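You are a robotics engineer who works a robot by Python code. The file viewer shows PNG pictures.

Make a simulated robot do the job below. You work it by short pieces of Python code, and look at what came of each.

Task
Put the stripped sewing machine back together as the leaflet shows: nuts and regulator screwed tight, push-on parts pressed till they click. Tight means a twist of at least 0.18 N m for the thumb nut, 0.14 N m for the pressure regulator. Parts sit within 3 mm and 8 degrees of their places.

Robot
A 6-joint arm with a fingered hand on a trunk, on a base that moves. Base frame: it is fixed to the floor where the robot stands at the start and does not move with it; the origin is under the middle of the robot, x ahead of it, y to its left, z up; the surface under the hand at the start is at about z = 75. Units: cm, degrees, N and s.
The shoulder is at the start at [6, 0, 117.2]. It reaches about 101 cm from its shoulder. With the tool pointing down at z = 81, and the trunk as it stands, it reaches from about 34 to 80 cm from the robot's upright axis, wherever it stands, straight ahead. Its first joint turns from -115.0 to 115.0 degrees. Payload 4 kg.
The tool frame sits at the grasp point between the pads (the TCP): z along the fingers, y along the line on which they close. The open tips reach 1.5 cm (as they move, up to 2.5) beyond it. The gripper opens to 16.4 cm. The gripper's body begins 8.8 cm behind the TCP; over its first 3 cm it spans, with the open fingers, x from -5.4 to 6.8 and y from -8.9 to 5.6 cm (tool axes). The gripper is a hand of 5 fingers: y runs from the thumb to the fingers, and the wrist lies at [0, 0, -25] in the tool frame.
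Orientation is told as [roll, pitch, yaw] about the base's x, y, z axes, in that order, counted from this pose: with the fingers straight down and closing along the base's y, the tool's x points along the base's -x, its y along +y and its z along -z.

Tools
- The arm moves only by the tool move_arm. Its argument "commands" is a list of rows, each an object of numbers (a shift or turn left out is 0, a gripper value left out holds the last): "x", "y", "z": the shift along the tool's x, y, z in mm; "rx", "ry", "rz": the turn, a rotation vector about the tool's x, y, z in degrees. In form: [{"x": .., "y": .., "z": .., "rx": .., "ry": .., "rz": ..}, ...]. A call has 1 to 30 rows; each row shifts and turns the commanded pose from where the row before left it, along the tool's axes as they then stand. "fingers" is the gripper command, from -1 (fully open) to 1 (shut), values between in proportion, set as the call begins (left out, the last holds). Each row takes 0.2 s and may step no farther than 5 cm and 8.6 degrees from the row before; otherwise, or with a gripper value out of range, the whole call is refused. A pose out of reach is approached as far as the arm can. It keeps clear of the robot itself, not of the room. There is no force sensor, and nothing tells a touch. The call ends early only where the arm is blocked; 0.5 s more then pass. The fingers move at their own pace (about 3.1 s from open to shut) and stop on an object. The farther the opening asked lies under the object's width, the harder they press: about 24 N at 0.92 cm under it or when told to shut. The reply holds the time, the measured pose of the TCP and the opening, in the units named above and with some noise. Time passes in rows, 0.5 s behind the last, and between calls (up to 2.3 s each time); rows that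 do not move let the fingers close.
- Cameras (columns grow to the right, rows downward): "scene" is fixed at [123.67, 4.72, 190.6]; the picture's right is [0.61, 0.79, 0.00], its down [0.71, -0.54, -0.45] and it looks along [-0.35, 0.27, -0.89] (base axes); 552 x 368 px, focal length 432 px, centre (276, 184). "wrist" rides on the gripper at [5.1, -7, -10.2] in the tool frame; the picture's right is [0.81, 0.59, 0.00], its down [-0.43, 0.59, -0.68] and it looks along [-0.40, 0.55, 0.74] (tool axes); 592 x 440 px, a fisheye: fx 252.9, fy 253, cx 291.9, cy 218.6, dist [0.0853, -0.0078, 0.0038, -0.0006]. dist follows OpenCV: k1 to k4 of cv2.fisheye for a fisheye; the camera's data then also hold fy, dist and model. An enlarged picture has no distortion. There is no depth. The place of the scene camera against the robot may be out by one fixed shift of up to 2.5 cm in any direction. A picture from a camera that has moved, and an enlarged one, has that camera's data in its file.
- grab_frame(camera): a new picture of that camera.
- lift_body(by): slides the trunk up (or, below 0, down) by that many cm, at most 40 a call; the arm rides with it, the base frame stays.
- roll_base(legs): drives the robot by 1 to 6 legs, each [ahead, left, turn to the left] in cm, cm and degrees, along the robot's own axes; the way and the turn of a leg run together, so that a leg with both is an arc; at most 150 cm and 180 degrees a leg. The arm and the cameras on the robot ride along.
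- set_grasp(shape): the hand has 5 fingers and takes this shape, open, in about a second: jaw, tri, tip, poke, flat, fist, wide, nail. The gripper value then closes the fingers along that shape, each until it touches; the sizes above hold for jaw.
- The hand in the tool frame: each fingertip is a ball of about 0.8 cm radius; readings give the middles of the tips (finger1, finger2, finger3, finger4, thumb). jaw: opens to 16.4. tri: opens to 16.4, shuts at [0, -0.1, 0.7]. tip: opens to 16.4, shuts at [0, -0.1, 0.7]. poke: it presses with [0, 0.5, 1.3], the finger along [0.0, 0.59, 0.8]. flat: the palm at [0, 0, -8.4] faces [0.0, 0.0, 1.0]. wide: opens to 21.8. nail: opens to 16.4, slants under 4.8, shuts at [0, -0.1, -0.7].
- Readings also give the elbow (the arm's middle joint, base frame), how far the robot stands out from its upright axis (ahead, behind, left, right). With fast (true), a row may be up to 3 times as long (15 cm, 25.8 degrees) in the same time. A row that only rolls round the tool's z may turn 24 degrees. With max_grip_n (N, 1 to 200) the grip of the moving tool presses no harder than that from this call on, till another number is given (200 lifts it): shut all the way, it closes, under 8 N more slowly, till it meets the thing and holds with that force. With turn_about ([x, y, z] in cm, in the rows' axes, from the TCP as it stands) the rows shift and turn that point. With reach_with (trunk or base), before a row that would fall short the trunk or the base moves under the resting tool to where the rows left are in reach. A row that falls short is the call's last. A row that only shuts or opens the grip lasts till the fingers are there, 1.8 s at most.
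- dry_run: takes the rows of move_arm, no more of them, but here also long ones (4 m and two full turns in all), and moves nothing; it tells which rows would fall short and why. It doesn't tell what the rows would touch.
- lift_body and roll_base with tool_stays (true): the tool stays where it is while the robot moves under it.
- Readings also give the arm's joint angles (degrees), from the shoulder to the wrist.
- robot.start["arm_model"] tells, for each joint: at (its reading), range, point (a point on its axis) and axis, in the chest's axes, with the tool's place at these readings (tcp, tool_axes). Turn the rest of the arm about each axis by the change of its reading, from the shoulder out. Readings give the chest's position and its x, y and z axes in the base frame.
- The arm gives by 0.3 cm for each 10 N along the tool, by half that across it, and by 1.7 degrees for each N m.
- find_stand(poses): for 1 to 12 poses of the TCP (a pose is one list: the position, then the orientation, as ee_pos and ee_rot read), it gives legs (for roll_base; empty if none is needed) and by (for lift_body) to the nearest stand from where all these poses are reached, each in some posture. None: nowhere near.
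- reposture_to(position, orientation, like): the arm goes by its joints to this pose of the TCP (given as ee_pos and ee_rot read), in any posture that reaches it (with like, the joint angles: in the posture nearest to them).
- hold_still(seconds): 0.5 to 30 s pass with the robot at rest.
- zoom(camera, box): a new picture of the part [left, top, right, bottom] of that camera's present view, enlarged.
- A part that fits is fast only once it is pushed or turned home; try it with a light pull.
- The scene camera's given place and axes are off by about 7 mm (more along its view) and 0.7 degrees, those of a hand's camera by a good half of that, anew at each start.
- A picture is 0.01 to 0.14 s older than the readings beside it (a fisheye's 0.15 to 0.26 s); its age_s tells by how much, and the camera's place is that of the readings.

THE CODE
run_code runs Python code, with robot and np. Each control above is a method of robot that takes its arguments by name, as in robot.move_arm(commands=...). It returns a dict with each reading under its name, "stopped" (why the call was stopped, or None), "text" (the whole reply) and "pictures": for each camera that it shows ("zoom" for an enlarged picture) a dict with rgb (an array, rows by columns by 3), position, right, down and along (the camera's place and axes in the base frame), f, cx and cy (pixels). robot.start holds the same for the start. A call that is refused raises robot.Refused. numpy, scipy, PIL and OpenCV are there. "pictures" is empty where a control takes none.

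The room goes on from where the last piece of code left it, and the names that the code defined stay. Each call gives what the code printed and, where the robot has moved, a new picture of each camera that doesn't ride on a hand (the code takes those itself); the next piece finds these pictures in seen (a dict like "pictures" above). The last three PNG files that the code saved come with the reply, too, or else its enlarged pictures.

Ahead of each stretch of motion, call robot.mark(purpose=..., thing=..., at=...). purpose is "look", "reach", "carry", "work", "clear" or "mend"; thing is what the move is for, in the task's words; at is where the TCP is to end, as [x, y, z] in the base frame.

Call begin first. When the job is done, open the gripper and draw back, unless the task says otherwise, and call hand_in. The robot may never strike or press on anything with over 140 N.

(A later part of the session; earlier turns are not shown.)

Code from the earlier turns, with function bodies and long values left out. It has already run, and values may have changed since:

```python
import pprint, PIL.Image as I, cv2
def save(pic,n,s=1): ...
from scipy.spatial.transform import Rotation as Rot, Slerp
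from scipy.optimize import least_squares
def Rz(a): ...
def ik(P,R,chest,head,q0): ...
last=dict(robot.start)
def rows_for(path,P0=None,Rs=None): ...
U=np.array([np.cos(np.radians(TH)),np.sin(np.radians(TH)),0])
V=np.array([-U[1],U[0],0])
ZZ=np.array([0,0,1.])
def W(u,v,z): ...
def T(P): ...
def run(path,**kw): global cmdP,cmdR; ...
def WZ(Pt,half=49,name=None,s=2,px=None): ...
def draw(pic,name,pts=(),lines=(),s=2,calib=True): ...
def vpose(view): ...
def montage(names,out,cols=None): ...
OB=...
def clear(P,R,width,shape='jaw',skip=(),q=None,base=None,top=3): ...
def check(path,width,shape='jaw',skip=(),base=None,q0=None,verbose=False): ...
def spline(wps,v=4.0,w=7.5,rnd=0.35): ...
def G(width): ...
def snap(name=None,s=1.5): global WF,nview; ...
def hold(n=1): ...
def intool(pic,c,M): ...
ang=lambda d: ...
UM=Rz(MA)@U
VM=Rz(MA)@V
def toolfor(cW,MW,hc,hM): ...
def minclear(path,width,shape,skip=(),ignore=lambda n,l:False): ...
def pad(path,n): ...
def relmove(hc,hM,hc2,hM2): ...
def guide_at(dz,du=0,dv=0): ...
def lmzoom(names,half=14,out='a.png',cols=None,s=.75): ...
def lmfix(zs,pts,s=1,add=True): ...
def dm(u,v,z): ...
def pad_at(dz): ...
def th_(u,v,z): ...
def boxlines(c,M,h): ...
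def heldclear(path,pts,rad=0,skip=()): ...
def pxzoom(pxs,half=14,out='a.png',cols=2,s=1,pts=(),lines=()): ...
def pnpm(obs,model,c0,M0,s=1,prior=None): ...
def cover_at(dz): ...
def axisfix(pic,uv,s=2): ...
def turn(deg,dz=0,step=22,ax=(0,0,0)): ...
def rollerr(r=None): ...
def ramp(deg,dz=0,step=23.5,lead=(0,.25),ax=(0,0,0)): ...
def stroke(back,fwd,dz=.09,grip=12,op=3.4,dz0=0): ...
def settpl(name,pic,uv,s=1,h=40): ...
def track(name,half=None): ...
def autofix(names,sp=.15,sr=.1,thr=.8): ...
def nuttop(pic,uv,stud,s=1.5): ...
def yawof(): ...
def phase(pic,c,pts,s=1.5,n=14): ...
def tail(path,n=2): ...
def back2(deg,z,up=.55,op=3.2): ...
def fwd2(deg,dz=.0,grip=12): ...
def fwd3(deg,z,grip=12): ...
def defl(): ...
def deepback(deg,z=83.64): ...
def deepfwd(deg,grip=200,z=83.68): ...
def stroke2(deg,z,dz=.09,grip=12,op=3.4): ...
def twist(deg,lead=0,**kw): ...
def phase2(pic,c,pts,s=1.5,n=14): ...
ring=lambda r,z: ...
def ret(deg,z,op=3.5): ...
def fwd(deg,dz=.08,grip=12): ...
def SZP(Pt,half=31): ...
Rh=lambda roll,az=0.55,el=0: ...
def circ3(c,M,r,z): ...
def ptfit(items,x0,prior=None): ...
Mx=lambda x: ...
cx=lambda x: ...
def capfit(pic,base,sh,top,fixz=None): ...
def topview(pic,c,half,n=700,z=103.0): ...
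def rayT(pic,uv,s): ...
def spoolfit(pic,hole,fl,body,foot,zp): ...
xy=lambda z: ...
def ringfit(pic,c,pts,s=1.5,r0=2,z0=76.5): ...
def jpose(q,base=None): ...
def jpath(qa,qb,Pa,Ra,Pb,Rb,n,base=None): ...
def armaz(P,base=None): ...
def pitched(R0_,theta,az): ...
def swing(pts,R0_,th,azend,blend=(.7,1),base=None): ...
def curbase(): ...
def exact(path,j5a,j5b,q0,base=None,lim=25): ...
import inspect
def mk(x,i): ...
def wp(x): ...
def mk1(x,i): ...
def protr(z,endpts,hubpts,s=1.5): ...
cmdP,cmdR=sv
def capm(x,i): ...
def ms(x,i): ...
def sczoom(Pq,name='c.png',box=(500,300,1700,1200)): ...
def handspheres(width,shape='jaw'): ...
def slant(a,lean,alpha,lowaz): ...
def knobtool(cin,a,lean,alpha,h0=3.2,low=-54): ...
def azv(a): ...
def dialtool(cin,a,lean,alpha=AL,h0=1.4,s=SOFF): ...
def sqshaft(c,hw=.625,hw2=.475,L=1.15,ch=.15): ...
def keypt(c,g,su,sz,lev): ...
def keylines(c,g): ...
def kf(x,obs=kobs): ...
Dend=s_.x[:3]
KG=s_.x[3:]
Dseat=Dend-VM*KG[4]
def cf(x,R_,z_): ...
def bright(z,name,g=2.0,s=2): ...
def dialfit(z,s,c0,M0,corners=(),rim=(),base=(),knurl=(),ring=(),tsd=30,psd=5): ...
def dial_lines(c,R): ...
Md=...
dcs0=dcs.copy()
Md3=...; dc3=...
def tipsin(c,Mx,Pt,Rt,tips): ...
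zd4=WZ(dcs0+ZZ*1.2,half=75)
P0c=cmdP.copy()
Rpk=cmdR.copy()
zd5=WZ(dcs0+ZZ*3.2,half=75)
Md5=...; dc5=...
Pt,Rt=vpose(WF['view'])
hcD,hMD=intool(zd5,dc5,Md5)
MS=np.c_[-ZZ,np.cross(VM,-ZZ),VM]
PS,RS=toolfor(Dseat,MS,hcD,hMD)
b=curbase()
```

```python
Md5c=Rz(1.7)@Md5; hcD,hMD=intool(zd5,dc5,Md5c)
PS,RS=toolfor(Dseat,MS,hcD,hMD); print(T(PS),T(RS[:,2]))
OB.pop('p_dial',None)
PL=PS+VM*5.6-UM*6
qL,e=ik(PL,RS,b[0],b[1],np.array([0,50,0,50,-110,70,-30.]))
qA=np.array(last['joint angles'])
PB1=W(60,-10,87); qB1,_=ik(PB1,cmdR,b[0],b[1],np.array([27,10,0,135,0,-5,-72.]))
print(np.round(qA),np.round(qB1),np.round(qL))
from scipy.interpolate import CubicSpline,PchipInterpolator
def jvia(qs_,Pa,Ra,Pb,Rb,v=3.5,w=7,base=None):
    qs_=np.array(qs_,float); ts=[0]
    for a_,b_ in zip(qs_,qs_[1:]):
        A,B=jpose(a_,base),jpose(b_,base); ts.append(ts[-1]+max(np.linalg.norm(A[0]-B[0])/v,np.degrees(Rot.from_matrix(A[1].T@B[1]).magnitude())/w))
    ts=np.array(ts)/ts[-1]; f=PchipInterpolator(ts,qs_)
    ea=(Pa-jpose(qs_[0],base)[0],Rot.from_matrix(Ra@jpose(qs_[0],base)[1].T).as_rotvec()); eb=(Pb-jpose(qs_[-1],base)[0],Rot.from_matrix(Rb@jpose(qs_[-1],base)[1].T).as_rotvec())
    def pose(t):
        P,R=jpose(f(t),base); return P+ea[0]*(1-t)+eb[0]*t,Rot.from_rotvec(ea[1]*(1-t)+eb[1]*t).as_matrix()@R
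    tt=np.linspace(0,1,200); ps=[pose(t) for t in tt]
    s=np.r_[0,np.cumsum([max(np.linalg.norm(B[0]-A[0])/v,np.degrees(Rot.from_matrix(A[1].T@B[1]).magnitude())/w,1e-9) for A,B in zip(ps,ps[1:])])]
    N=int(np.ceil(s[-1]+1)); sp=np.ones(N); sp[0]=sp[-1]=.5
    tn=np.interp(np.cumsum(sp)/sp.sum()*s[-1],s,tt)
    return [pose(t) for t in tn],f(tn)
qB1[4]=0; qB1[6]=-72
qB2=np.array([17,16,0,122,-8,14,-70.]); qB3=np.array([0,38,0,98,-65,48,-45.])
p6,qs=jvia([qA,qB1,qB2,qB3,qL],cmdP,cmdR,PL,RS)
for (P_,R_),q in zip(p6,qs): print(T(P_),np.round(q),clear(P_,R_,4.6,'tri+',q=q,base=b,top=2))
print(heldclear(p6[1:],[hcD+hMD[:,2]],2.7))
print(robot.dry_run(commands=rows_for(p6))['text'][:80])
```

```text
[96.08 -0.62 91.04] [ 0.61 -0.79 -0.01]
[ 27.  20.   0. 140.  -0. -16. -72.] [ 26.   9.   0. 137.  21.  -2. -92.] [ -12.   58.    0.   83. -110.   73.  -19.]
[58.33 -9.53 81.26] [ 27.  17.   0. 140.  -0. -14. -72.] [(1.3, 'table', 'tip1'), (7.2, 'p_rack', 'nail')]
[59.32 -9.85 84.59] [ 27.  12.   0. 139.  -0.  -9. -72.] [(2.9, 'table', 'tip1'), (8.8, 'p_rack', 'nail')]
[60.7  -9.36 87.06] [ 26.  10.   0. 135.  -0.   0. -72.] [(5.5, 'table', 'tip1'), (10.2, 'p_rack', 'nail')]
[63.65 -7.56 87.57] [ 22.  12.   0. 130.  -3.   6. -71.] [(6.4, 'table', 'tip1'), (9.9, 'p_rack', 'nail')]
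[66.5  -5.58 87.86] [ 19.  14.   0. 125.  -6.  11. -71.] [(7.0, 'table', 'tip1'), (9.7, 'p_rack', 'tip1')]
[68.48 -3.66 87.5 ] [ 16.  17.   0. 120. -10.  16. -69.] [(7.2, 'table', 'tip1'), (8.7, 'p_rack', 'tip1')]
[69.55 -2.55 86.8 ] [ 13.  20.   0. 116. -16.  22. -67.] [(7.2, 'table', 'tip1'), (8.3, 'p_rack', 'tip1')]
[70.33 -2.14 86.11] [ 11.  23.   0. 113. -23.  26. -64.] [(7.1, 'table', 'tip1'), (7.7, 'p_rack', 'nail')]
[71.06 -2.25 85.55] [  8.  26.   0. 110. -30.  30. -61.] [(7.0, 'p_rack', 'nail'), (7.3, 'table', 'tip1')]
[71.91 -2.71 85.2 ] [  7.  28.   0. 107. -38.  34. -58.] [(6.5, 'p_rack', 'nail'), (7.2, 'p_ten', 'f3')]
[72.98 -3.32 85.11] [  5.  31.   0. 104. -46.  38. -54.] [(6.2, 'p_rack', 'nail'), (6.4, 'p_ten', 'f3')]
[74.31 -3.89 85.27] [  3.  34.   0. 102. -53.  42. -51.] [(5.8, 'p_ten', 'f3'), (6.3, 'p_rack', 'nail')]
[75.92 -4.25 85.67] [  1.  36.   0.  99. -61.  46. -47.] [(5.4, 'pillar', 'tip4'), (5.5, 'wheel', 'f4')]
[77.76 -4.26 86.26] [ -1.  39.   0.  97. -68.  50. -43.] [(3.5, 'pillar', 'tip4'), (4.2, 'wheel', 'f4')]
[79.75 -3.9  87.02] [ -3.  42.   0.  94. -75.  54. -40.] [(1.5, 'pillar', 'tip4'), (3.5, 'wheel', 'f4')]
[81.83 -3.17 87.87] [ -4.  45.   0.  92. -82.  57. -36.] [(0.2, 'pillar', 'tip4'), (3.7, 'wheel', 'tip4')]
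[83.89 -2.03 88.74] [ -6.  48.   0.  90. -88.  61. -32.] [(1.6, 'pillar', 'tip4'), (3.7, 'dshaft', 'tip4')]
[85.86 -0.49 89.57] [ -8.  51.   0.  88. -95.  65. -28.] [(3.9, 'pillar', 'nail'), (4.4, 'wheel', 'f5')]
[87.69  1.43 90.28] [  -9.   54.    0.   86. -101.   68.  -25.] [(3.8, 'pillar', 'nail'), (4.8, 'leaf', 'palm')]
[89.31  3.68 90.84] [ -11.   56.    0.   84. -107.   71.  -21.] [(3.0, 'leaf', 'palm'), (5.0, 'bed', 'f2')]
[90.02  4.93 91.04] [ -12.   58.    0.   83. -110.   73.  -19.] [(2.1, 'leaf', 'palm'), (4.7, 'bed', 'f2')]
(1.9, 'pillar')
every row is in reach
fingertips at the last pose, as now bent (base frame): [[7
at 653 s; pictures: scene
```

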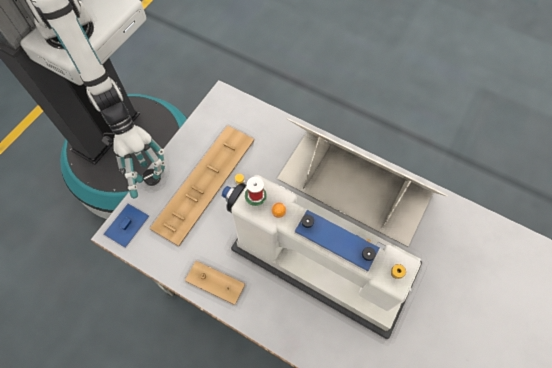

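```python
def slerp(Ra,Rb,f): return Ra@Rot.from_rotvec(Rot.from_matrix(Ra.T@Rb).as_rotvec()*f).as_matrix()
qB1=np.array([26.5,11,0,137,0,-5,-72.]); qB2=np.array([17,12,0,124,-12,14,-68.])
qB3,_=ik(W(73.5,1,90.5),slerp(cmdR,RS,.62),b[0],b[1],np.array([0,38,0,98,-65,48,-45.]))
qB4,_=ik(W(82.5,4,91),slerp(cmdR,RS,.93),b[0],b[1],qL)
print(np.round(qB3),np.round(qB4))
p6,qs=jvia([qA,qB1,qB2,qB3,qB4,qL],cmdP,cmdR,PL,RS); p6=tail(p6)
for (P_,R_),q in zip(p6,qs): print(T(P_),np.round(q),clear(P_,R_,4.6,'tri+',q=q,base=b,top=2))
print(heldclear(p6[1:],[hcD+hMD[:,2]],2.7))
print(robot.dry_run(commands=rows_for(p6))['text'][:80])
```

```text
[ -9.  31.   0. 118. -98.  57.  10.] [ -12.   48.    0.  100. -108.   73.   -8.]
[58.42 -9.58 81.2 ] [ 27.  17.   0. 140.  -0. -14. -72.] [(1.2, 'table', 'tip1'), (7.1, 'p_rack', 'nail')]
[59.6  -9.96 84.43] [ 27.  13.   0. 139.  -0. -10. -72.] [(2.6, 'table', 'tip1'), (8.5, 'p_rack', 'nail')]
[61.4  -9.3  86.62] [ 25.  11.   0. 135.  -1.  -1. -72.] [(5.0, 'table', 'tip1'), (9.5, 'p_rack', 'nail')]
[64.12 -7.95 88.28] [ 23.  11.   0. 130.  -4.   4. -71.] [(6.9, 'table', 'tip1'), (10.5, 'p_rack', 'nail')]
[66.55 -6.1  89.85] [ 19.  12.   0. 126.  -8.  10. -69.] [(8.7, 'table', 'tip1'), (10.7, 'p_rack', 'tip1')]
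[67.06 -3.98 89.97] [ 16.  12.   0. 124. -14.  16. -67.] [(9.4, 'table', 'tip1'), (11.2, 'p_rack', 'tip1')]
[66.38 -2.33 89.08] [ 13.  13.   0. 122. -22.  21. -61.] [(9.3, 'table', 'tip1'), (10.8, 'p_rack', 'nail')]
[65.61 -1.52 88.18] [  9.  15.   0. 122. -33.  27. -51.] [(9.1, 'table', 'tip1'), (9.7, 'p_rack', 'nail')]
[65.31 -1.45 87.7 ] [  5.  17.   0. 121. -44.  32. -40.] [(9.1, 'p_rack', 'nail'), (9.1, 'table', 'tip1')]
[65.71 -1.65 87.74] [  2.  19.   0. 121. -56.  36. -29.] [(8.9, 'p_rack', 'nail'), (9.2, 'table', 'tip1')]
[66.73 -1.74 88.15] [ -1.  21.   0. 120. -66.  41. -18.] [(9.0, 'p_rack', 'f2'), (9.4, 'table', 'tip1')]
[68.22 -1.51 88.78] [ -3.  23.   0. 120. -75.  44.  -9.] [(9.3, 'p_rack', 'f2'), (9.7, 'table', 'tip1')]
[69.98 -0.89 89.48] [ -5.  25.   0. 120. -84.  48.  -1.] [(9.2, 'wcap', 'tip4'), (9.6, 'p_rack', 'f2')]
[71.87  0.08 90.13] [ -8.  27.   0. 119. -92.  52.   6.] [(8.7, 'wcap', 'tip4'), (9.7, 'shaft', 'tip4')]
[73.54  1.01 90.47] [ -9.  31.   0. 118. -98.  57.  10.] [(9.1, 'wcap', 'tip4'), (9.2, 'p_ten', 'f2')]
[74.99  1.49 90.74] [ -10.   34.    0.  115. -102.   62.    8.] [(8.5, 'p_ten', 'f2'), (9.4, 'wheel', 'tip4')]
[76.75  2.07 91.18] [ -11.   38.    0.  112. -104.   66.    5.] [(7.9, 'p_ten', 'f2'), (9.5, 'p_rack', 'f2')]
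[78.83  2.79 91.51] [ -12.   42.    0.  108. -106.   70.   -0.] [(7.4, 'p_ten', 'f2'), (8.5, 'leaf', 'f4')]
[81.63  3.74 91.27] [ -12.   47.    0.  102. -108.   73.   -6.] [(5.8, 'leaf', 'f4'), (6.6, 'p_ten', 'f2')]
[84.9   4.54 90.57] [ -12.   51.    0.   95. -109.   73.  -11.] [(3.9, 'leaf', 'f4'), (5.8, 'p_ten', 'f2')]
[88.32  4.92 90.78] [ -12.   56.    0.   87. -110.   73.  -16.] [(2.6, 'leaf', 'f4'), (5.4, 'bed', 'f2')]
[89.82  4.93 91.01] [ -12.   58.    0.   83. -110.   73.  -19.] [(2.2, 'leaf', 'palm'), (4.7, 'bed', 'f2')]
(4.1, 'pillar')
every row is in reach
fingertips at the last pose, as now bent (base frame): [[7
at 653 s; pictures: scene
```

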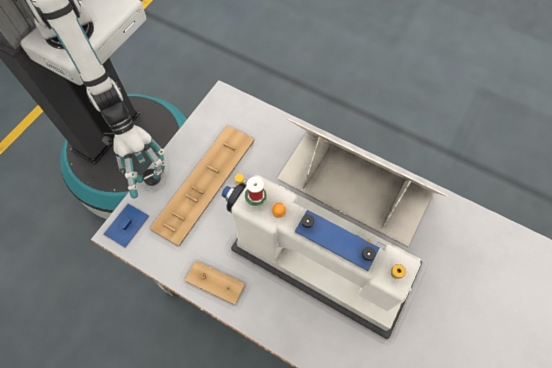

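```python
qB2=np.array([19,13,0,125,-7,10,-70.])
qB25,_=ik(W(71,-2.5,90.5),slerp(cmdR,RS,.33),b[0],b[1],np.array([5,25,0,115,-50,30,-45.]))
qB3,_=ik(W(76.5,1,91),slerp(cmdR,RS,.64),b[0],b[1],np.array([0,38,0,98,-65,48,-45.]))
qB4,_=ik(W(83.5,3.8,91),slerp(cmdR,RS,.92),b[0],b[1],qL)
qB2=qB1+(qB25-qB1)*np.array([.4,.25,0,.5,.1,.38,.05])
p6,qs=jvia([qA,qB1,qB2,qB25,qB3,qB4,qL],cmdP,cmdR,PL,RS); p6=tail(p6)
for (P_,R_),q in zip(p6,qs): print(T(P_),np.round(q),clear(P_,R_,4.6,'tri+',q=q,base=b,top=1))
print(heldclear(p6[1:],[hcD+hMD[:,2]],2.7))
print(robot.dry_run(commands=rows_for(p6))['text'][:30],max(np.linalg.norm([r_['rx'],r_['ry'],r_['rz']]) for r_ in rows_for(p6)))
```

```text
[58.52 -9.63 81.18] [ 27.  17.   0. 140.  -0. -14. -72.] [(1.1, 'table', 'tip1')]
[ 59.7  -10.04  84.43] [ 27.  13.   0. 139.  -0. -10. -72.] [(2.5, 'table', 'tip1')]
[60.96 -8.78 86.03] [ 25.  11.   0. 135.  -1.  -1. -72.] [(4.5, 'table', 'tip1')]
[62.63 -5.72 85.99] [ 21.  12.   0. 133.  -4.   4. -70.] [(5.0, 'table', 'tip1')]
[63.72 -2.65 85.74] [ 17.  13.   0. 130.  -8.   9. -68.] [(5.2, 'table', 'tip1')]
[63.69 -0.74 85.18] [ 13.  14.   0. 128. -20.  15. -57.] [(5.4, 'table', 'tip1')]
[63.98 -1.22 85.37] [  9.  15.   0. 127. -41.  21. -36.] [(5.8, 'table', 'tip1')]
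[65.25 -2.24 86.37] [  7.  16.   0. 126. -58.  24. -17.] [(6.4, 'table', 'tip1')]
[67.19 -2.87 87.79] [  5.  17.   0. 125. -72.  28.  -2.] [(7.1, 'table', 'tip1')]
[69.53 -2.88 89.45] [  2.  19.   0. 124. -84.  32.  10.] [(8.1, 'table', 'tip1')]
[71.58 -2.23 90.75] [ -0.  21.   0. 122. -91.  37.  14.] [(8.3, 'wcap', 'tip4')]
[72.99 -1.33 91.18] [ -3.  23.   0. 120. -93.  43.  13.] [(7.2, 'wcap', 'tip4')]
[74.2  -0.38 91.17] [ -6.  27.   0. 117. -95.  48.  11.] [(6.8, 'wcap', 'tip4')]
[75.38  0.46 91.01] [ -8.  31.   0. 114. -96.  53.   8.] [(7.2, 'wcap', 'tip4')]
[76.81  1.1  91.  ] [ -9.  34.   0. 111. -98.  58.   5.] [(7.4, 'wheel', 'tip4')]
[78.27  1.66 91.25] [ -10.   38.    0.  109. -101.   63.    2.] [(7.6, 'p_ten', 'f2')]
[79.83  2.36 91.5 ] [ -11.   41.    0.  105. -103.   67.   -1.] [(7.3, 'p_ten', 'f2')]
[81.82  3.24 91.46] [ -12.   46.    0.  101. -106.   71.   -5.] [(6.2, 'leaf', 'f4')]
[84.88  4.14 90.7 ] [ -12.   51.    0.   95. -108.   72.  -11.] [(4.2, 'leaf', 'f4')]
[88.3   4.77 90.83] [ -12.   55.    0.   87. -110.   73.  -16.] [(2.7, 'leaf', 'f4')]
[89.82  4.91 91.02] [ -12.   58.    0.   83. -110.   73.  -19.] [(2.2, 'leaf', 'palm')]
(4.1, 'pillar')
every row is in reach
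fingerti 6.96812639662081
at 653 s; pictures: scene
```

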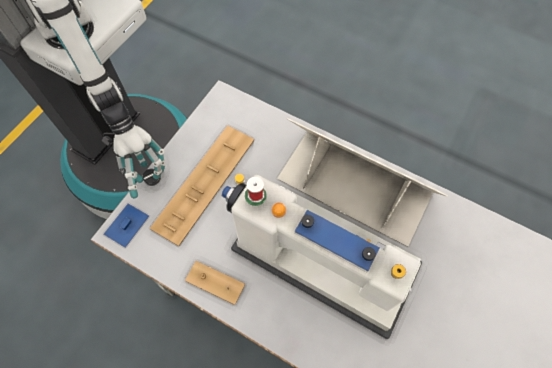

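```python
def wpath(pts,wj,Rb,q0,v=3.5,w=7,base=None,ts=None):
    """TCP along a smooth curve through pts (from the commanded pose), wrist joints through wj; the shoulder and elbow are solved"""
    base=base or curbase(); pts=np.array([cmdP]+list(pts)); q0=np.array(q0,float); wj=np.array([q0[4:]]+list(wj),float)
    if ts is None: ts=np.r_[0,np.cumsum(np.linalg.norm(np.diff(pts,axis=0),axis=1))]; ts=ts/ts[-1]
    fp=CubicSpline(ts,pts,bc_type='natural'); fw=PchipInterpolator(ts,wj)
    tt=np.linspace(0,1,80); q=q0.copy(); Q=[]; RR=[]
    for t in tt:
        w_=fw(t); P=fp(t)
        x=least_squares(lambda x: jpose(np.r_[x[0],x[1],0,x[2],w_],base)[0]-P,q[[0,1,3]]).x; q=np.r_[x[0],x[1],0,x[2],w_]; Q.append(q); RR.append(jpose(q,base)[1])
    ea=Rot.from_matrix(cmdR@RR[0].T).as_rotvec(); eb=Rot.from_matrix(Rb@RR[-1].T).as_rotvec()
    RR=[Rot.from_rotvec(ea*(1-t)+eb*t).as_matrix()@R for t,R in zip(tt,RR)]; PP=fp(tt)
    s=np.r_[0,np.cumsum([max(np.linalg.norm(PP[i+1]-PP[i])/v,np.degrees(Rot.from_matrix(RR[i].T@RR[i+1]).magnitude())/w,1e-9) for i in range(len(tt)-1)])]
    N=int(np.ceil(s[-1]+1)); sp=np.ones(N); sp[0]=sp[-1]=.5; out=[]; qs=[]
    for k in np.interp(np.cumsum(sp)/sp.sum()*s[-1],s,np.arange(len(tt))):
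        i=min(int(k),len(tt)-2); f=k-i; out.append((fp(tt[i]+f*(tt[1]-tt[0])),slerp(RR[i],RR[i+1],f))); qs.append(Q[i]+(Q[i+1]-Q[i])*f)
    out[-1]=(pts[-1].copy(),Rb.copy())
    return out,np.array(qs)
p6,qs=wpath([W(60,-8.8,85),W(66,-5,89.5),W(75,1,91),W(83,3.8,91),PL],[(0,-6,-72),(-15,15,-64),(-68,48,-38),(-102,68,-22),qL[4:]],RS,qA)
p6=tail(p6)
for (P_,R_),q in zip(p6,qs): print(T(P_),np.round(q),clear(P_,R_,4.6,'tri+',q=q,base=b,top=1))
hcl=heldclear(p6[1:],[hcD+hMD[:,2]],2.7); mc=minclear(p6[2:],4.6,'tri+'); print(hcl,mc)
d=robot.dry_run(commands=rows_for(p6))['text']; mx=max(np.linalg.norm([r_['rx'],r_['ry'],r_['rz']]) for r_ in rows_for(p6)); print(d[:30],mx)
if d.startswith('every row') and mx<8.6 and hcl[0]>2 and mc[0]>2:
    r=run(p6); defl(); snap('a.png')
    zsD=sczoom(cmdP+RS@hcD,'c.png',(500,250,1700,1200))
```

```text
[58.41 -9.28 81.22] [ 27.  17.   0. 140.  -0. -13. -72.] [(1.3, 'table', 'tip1')]
[59.65 -8.95 84.4 ] [ 26.  13.   0. 138.  -0.  -7. -72.] [(2.8, 'table', 'tip1')]
[61.66 -7.9  86.94] [ 24.  10.   0. 135.  -2.   0. -71.] [(5.4, 'table', 'tip1')]
[64.06 -6.35 88.61] [ 21.  11.   0. 129.  -9.   8. -67.] [(7.5, 'table', 'tip1')]
[66.2  -4.86 89.58] [ 17.  12.   0. 124. -16.  16. -64.] [(9.0, 'table', 'tip1')]
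[67.82 -3.68 90.1 ] [ 13.  14.   0. 120. -23.  22. -60.] [(10.1, 'table', 'tip1')]
[69.08 -2.76 90.41] [ 10.  16.   0. 117. -30.  26. -56.] [(8.8, 'wcap', 'tip4')]
[70.2  -1.97 90.62] [  7.  18.   0. 114. -38.  31. -53.] [(7.4, 'wcap', 'tip4')]
[71.25 -1.24 90.76] [  4.  20.   0. 112. -45.  35. -49.] [(6.4, 'wcap', 'tip4')]
[72.3  -0.55 90.87] [  1.  22.   0. 110. -52.  39. -46.] [(6.0, 'wcap', 'tip4')]
[73.38  0.11 90.94] [ -2.  25.   0. 109. -59.  43. -42.] [(6.2, 'wcap', 'tip4')]
[74.56  0.77 90.99] [ -5.  27.   0. 107. -66.  47. -39.] [(6.5, 'wheel', 'tip4')]
[75.87  1.42 91.02] [ -7.  30.   0. 106. -72.  51. -36.] [(6.8, 'wheel', 'tip4')]
[77.15  1.99 91.03] [ -9.  33.   0. 104. -79.  55. -33.] [(7.3, 'pillar', 'tip4')]
[78.48  2.5  91.03] [-10.  37.   0. 103. -86.  58. -30.] [(7.6, 'pillar', 'tip4')]
[79.96  3.   91.02] [-11.  40.   0. 102. -92.  62. -26.] [(7.3, 'leaf', 'f4')]
[81.84  3.52 91.01] [-12.  44.   0. 100. -99.  66. -23.] [(5.8, 'leaf', 'f4')]
[84.93  4.18 91.  ] [ -12.   49.    0.   94. -105.   70.  -21.] [(3.9, 'leaf', 'f4')]
[88.32  4.7  91.02] [ -12.   55.    0.   87. -110.   73.  -19.] [(2.7, 'leaf', 'f4')]
[89.82  4.9  91.04] [ -12.   58.    0.   83. -110.   73.  -19.] [(2.2, 'leaf', 'palm')]
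(4.1, 'pillar') (2.1, 'leaf', 'palm')
every row is in reach
fingerti 6.8678190264940175
t 659.1 stop None T [89.96  4.95 90.92] err(uvz) [-0.06  0.03 -0.12] rot [-89.0, -18.2, 59.2] rerr [0.15 0.02 0.16] w 4.44 q [-11.5, 56.8, 0.0, 83.9, -110.4, 72.8, -18.2]
defl [-0.2  0.3  1.1  0.4 -0.6] r [9.46 3.05 2.21 9.41 3.  ] z [0.51 0.45 0.44 0.45 0.65] roll 0.12
at 659 s; pictures: scene, a.png, c.png
```

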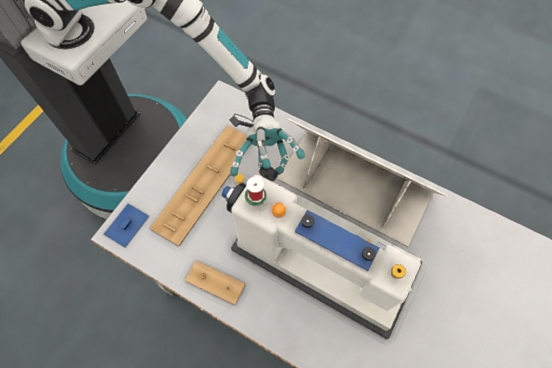

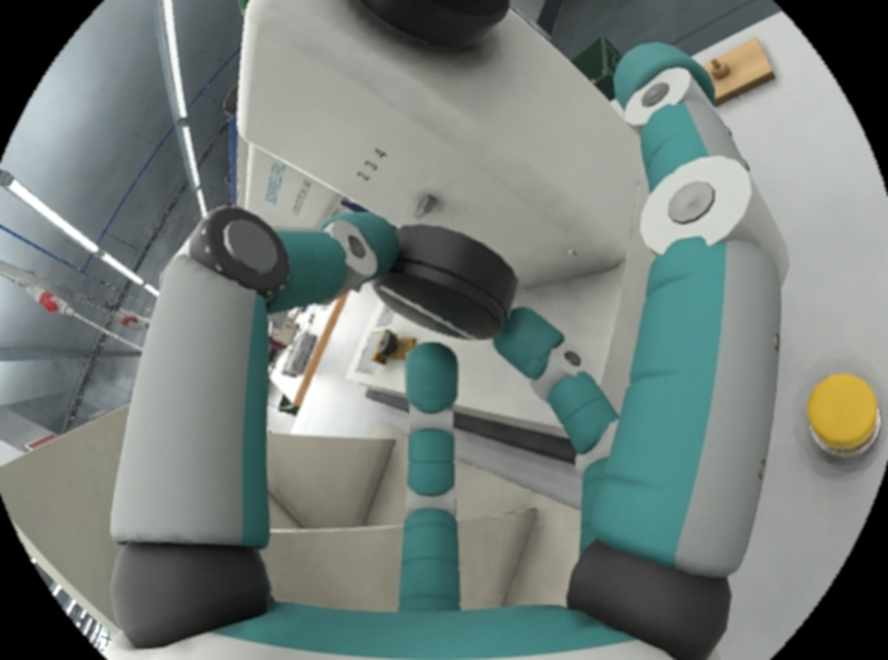

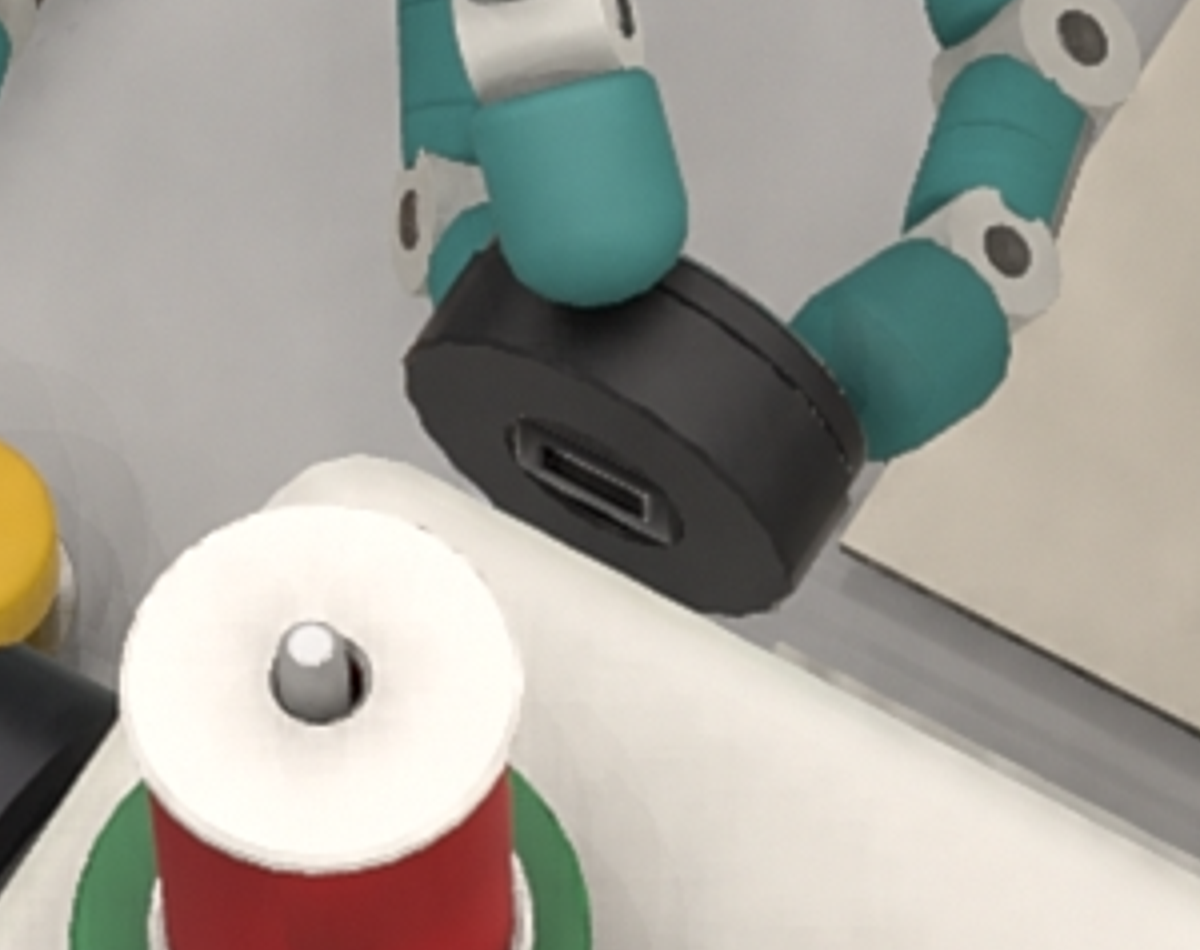

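```python
Pt,Rt=vpose(WF['view'])
cD0,MD0=Pt+Rt@hcD,Rt@hMD
zd6=WZ(cD0+MD0[:,2]*1.1,half=58); bright(zd6,'b.png',2.0,2)
zk6=WZ(Dend-VM*.4,half=14); draw(zk6,'t0.png',lines=keylines(Dend,KG),s=1.2); save(zk6,'t1.png',1.2); montage(['t0.png','t1.png'],'a.png',2)
z2=dict(zsD); z2['rgb']=np.clip(zsD['rgb'].astype(float)*1.8,0,255)
slot=np.array([cD0+MD0@np.array([a*.28,b_*.63,0]) for a,b_ in((1,1),(1,-1),(-1,-1),(-1,1),(1,1))])
draw(z2,'c.png',lines=dial_lines(cD0,MD0)[:2]+[slot],s=6); I.open('c.png').crop((1200,650,2200,1400)).save('c.png')
```

```text
at 659 s; pictures: b.png, a.png, c.png
```

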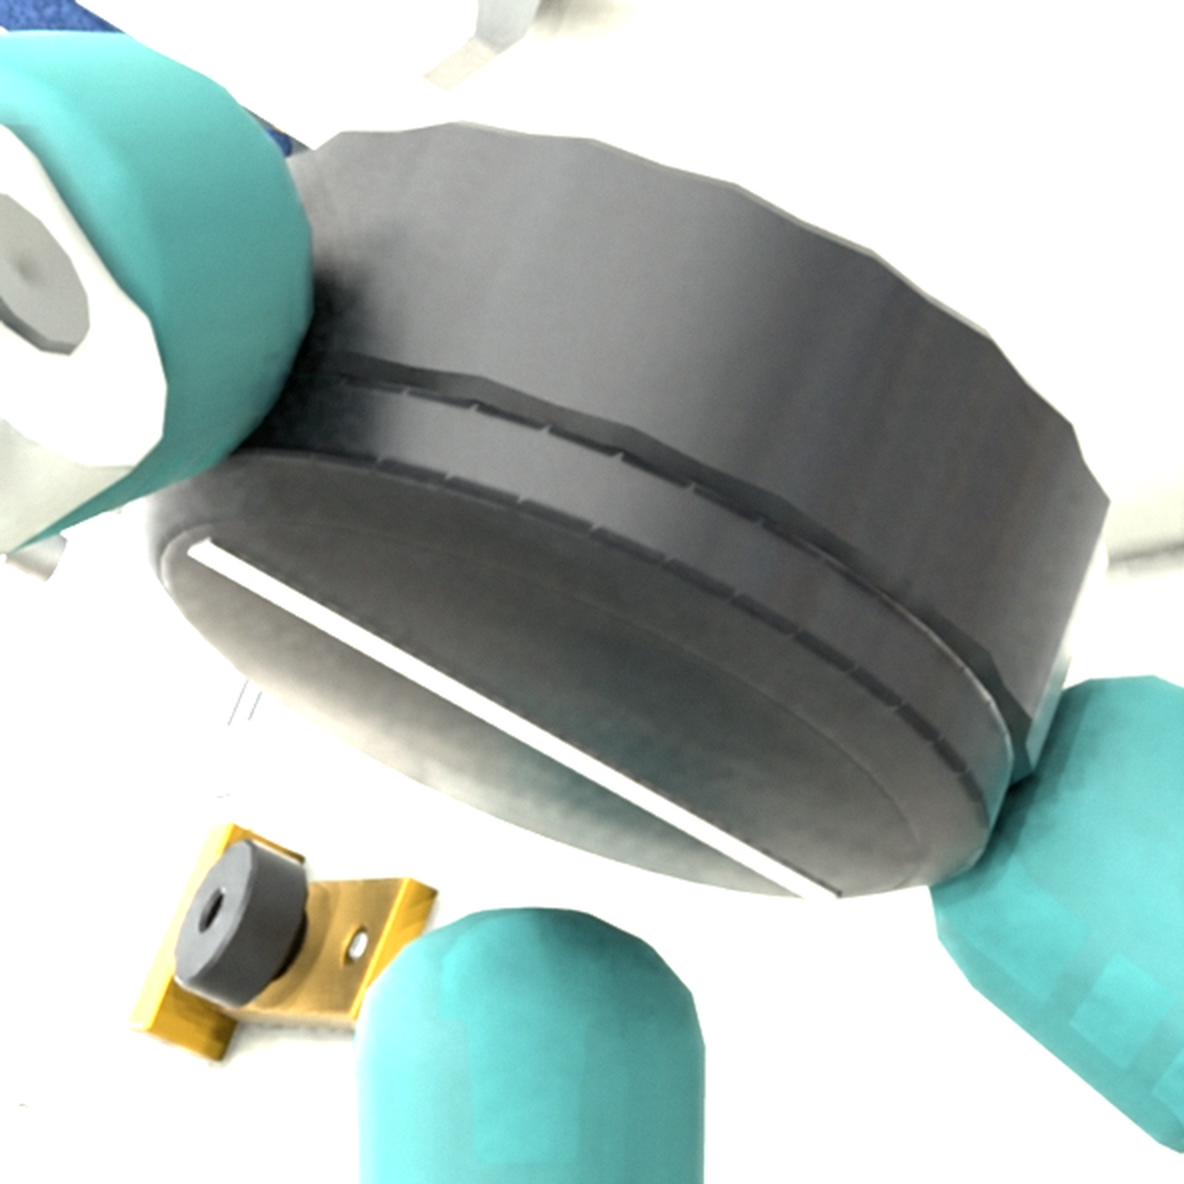

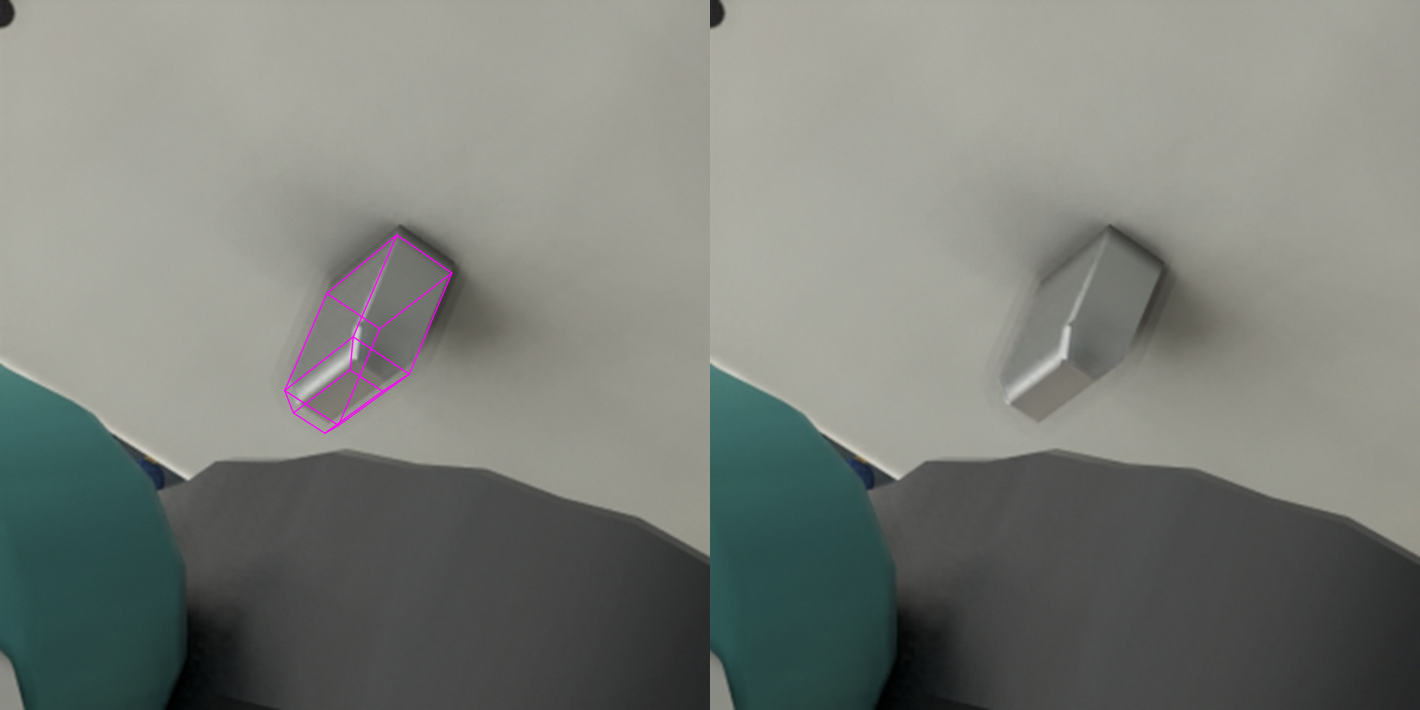

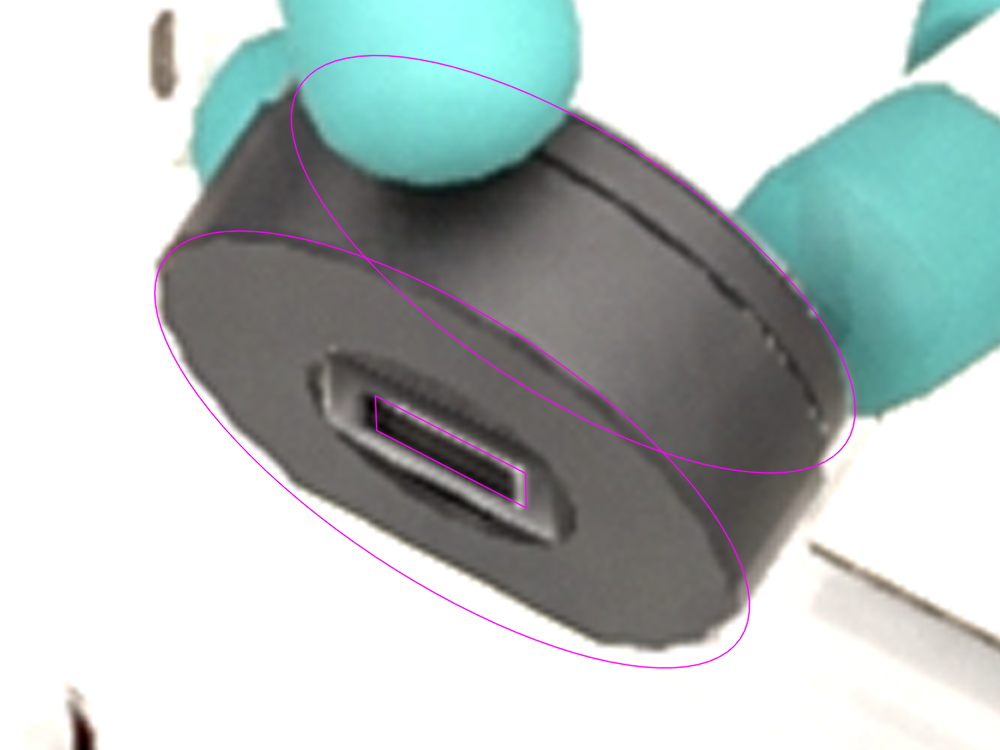

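```python
dc6,Md6=dialfit(zd6,2,cD0,MD0,[(210,539),(189,551),(837,895)],[(378,470),(445,485),(519,507),(592,535),(664,567),(733,603),(795,640),(850,678),(896,714),(932,748),(146,520),(985,850),(330,725),(560,840)],[(342,132),(457,122),(590,139),(735,183),(873,253),(990,336),(1072,424),(1109,504)],[(352,355),(490,381),(635,428),(778,497),(905,583),(993,660),(1033,725)],tsd=10)
print(T(dc6),'axes',np.degrees(Rot.from_matrix(Md6@MS.T).as_rotvec())@np.c_[U,V,ZZ], 'was',np.degrees(Rot.from_matrix(MD0@MS.T).as_rotvec())@np.c_[U,V,ZZ])
k6={(-1,1,2):(400,226),(-1,-1,2):(455,263),(1,1,2):(331,284),(-1,1,1):(358,324),(-1,1,0):(354,359),(1,1,0):(295,402),(1,-1,0):(328,422),(-1,-1,0):(385,379),(-1,-1,1):(413,361)}
def keyfit(obs,pr=(.15,.08,.15)):
    s_=least_squares(lambda x: np.r_[kf(np.r_[Dend+M3@x,KG],obs)/.02,x/np.array(pr)],np.zeros(3)); print('key shift (u,v,z)',s_.x,'res',np.abs(s_.fun[:-3]).max()*.02); return Dend+M3@s_.x
M3=np.c_[UM,VM,ZZ]
Dk=keyfit([(zk6,1.2,k6)])
```

```text
rms px 4.45 x [ 0.05 -0.03 -0.08  0.01 -2.07  0.26] sd [0.   0.02 0.   0.1  0.12 0.46]
[90.4   2.54 90.74] axes [2.26 0.37 0.17] was [0.19 0.08 0.18]
key shift (u,v,z) [-0.05 -0.07  0.02] res 0.014497861853431715
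at 659 s; pictures: none, as the robot has not moved
```

```python
z2=dict(zd6); z2['rgb']=np.clip(zd6['rgb'].astype(float)*2,0,255)
draw(z2,'b.png',lines=dial_lines(dc6,Md6)+[circ3(dc6,Md6,2.5,1.24)],s=2)
z2=dict(zd5); z2['rgb']=np.clip(zd5['rgb'].astype(float)*1.5,0,255)
draw(z2,'a.png',lines=dial_lines(dc5,Md5c)+[circ3(dc5,Md5c,2.5,1.24)],s=2)
```

```text
at 659 s; pictures: b.png, a.png
```

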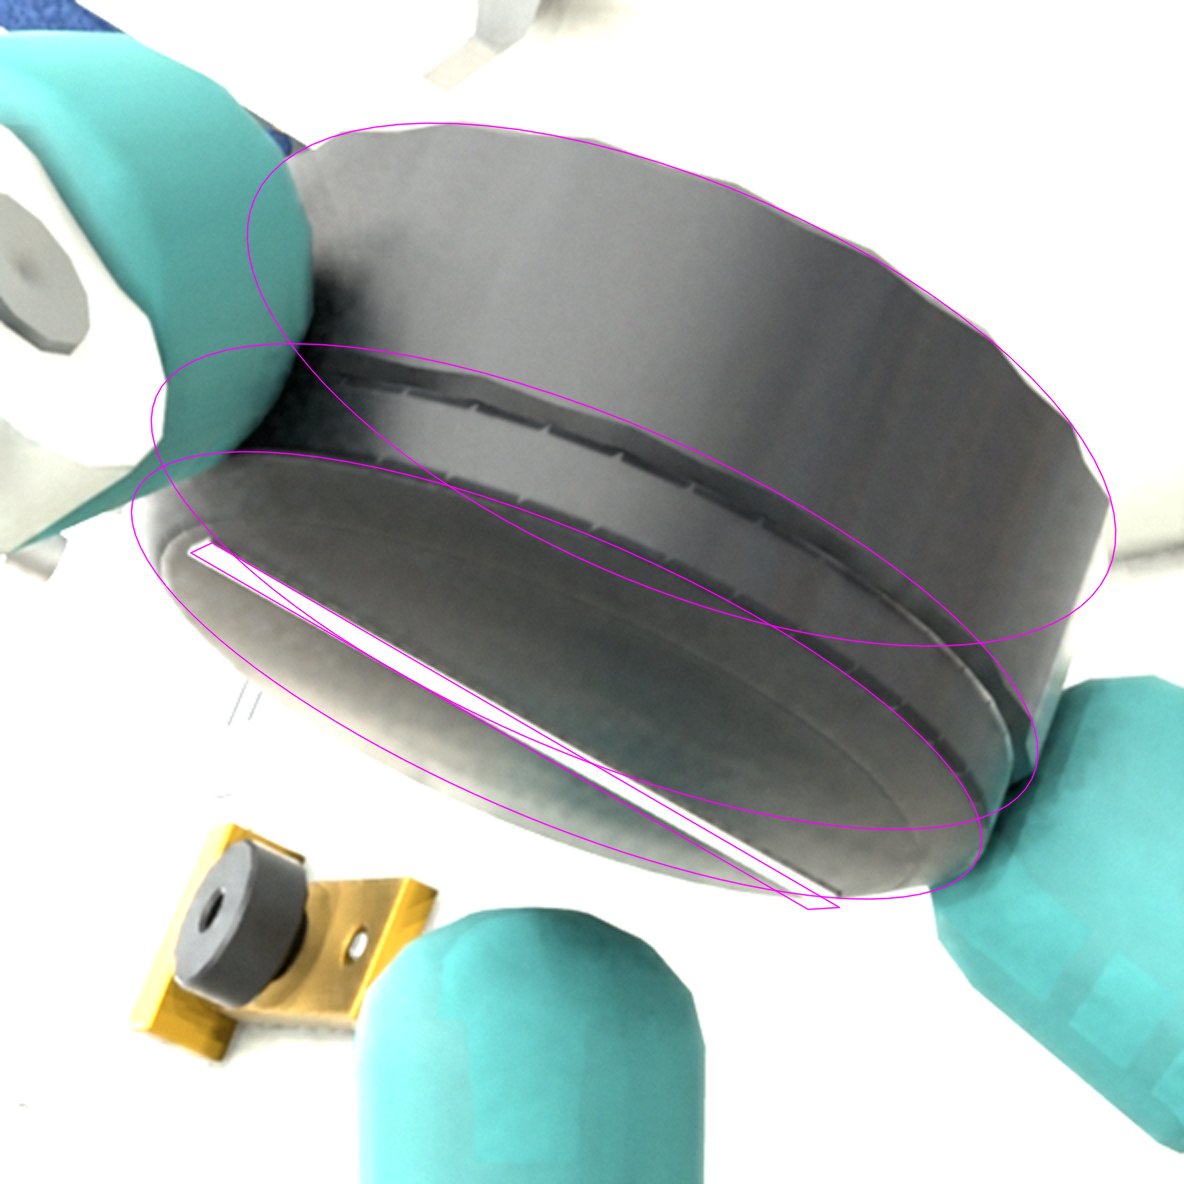

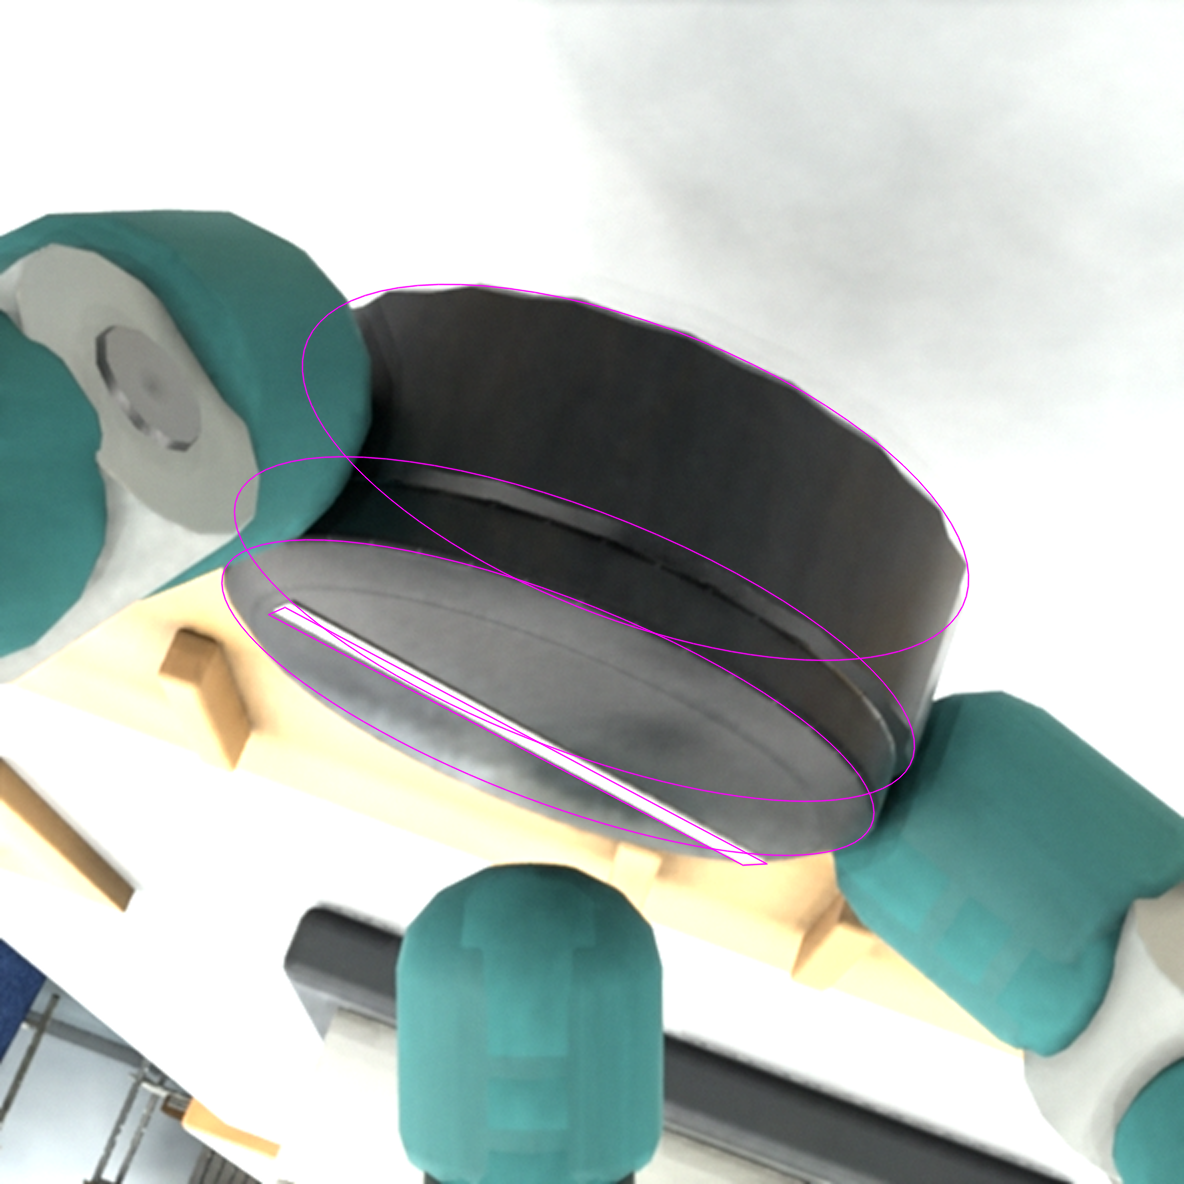

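```python
hcD,hMD=intool(zd6,dc6,Md6)
def aim(cW,MW,hc,hM):
    """command that puts the held part at (cW,MW), allowing for the present offset between command and seen pose"""
    P_,R_=toolfor(cW,MW,hc,hM); Pt,Rt=vpose(WF['view']); return P_+(cmdP-Pt),R_@Rt.T@cmdR
P1,R1_=aim(Dk+VM*1.5,MS,hcD,hMD); print(T(P1),T(R1_[:,2]))
p7=tail(spline([(P1+VM*.9-UM*2.6,R1_),(P1,R1_)],v=1.8))
check(p7,4.6,'tri+')
print(heldclear(p7,[hcD+hMD@np.array([2.5*np.cos(t),2.5*np.sin(t),0]) for t in np.linspace(0,6.28,16)]+[hcD]))
assert minclear(p7,4.6,'tri+')[0]>.7
r=run(p7); defl(); snap('a.png')
Pt,Rt=vpose(WF['view']); cD0,MD0=Pt+Rt@hcD,Rt@hMD
zk7=WZ(Dend-VM*.0,half=30); draw(zk7,'b.png',lines=keylines(Dk,KG)+dial_lines(cD0,MD0),s=2)
zs7=SZP(W(90,14,94),40); save(zs7,'c.png',2.5)
```

```text
[96.06  1.95 91.15] [ 0.61 -0.79  0.02]
ikerr 0.00 q end [  -8.   66.    0.   67. -112.   70.  -26.] j6 [70. 73.] maxstep 4.0 [(1.1, 'pillar', 'tip1'), (1.4, 'leaf', 'wrist'), (2.8, 'dshaft', 'tip2'), (3.2, 'bed', 'f2')]
(1.4, 'dshaft')
t 660.7 stop None T [95.94  2.18 91.17] err(uvz) [-0.13  0.23  0.02] rot [-91.0, -17.1, 59.7] rerr [0.19 0.11 0.23] w 4.44 q [-8.0, 65.0, 0.0, 68.1, -112.2, 69.4, -25.1]
defl [-0.2  0.3  1.1  0.4 -0.6] r [9.46 3.05 2.21 9.41 3.  ] z [0.51 0.45 0.44 0.45 0.65] roll 0.11
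at 661 s; pictures: scene, a.png, b.png, c.png
```

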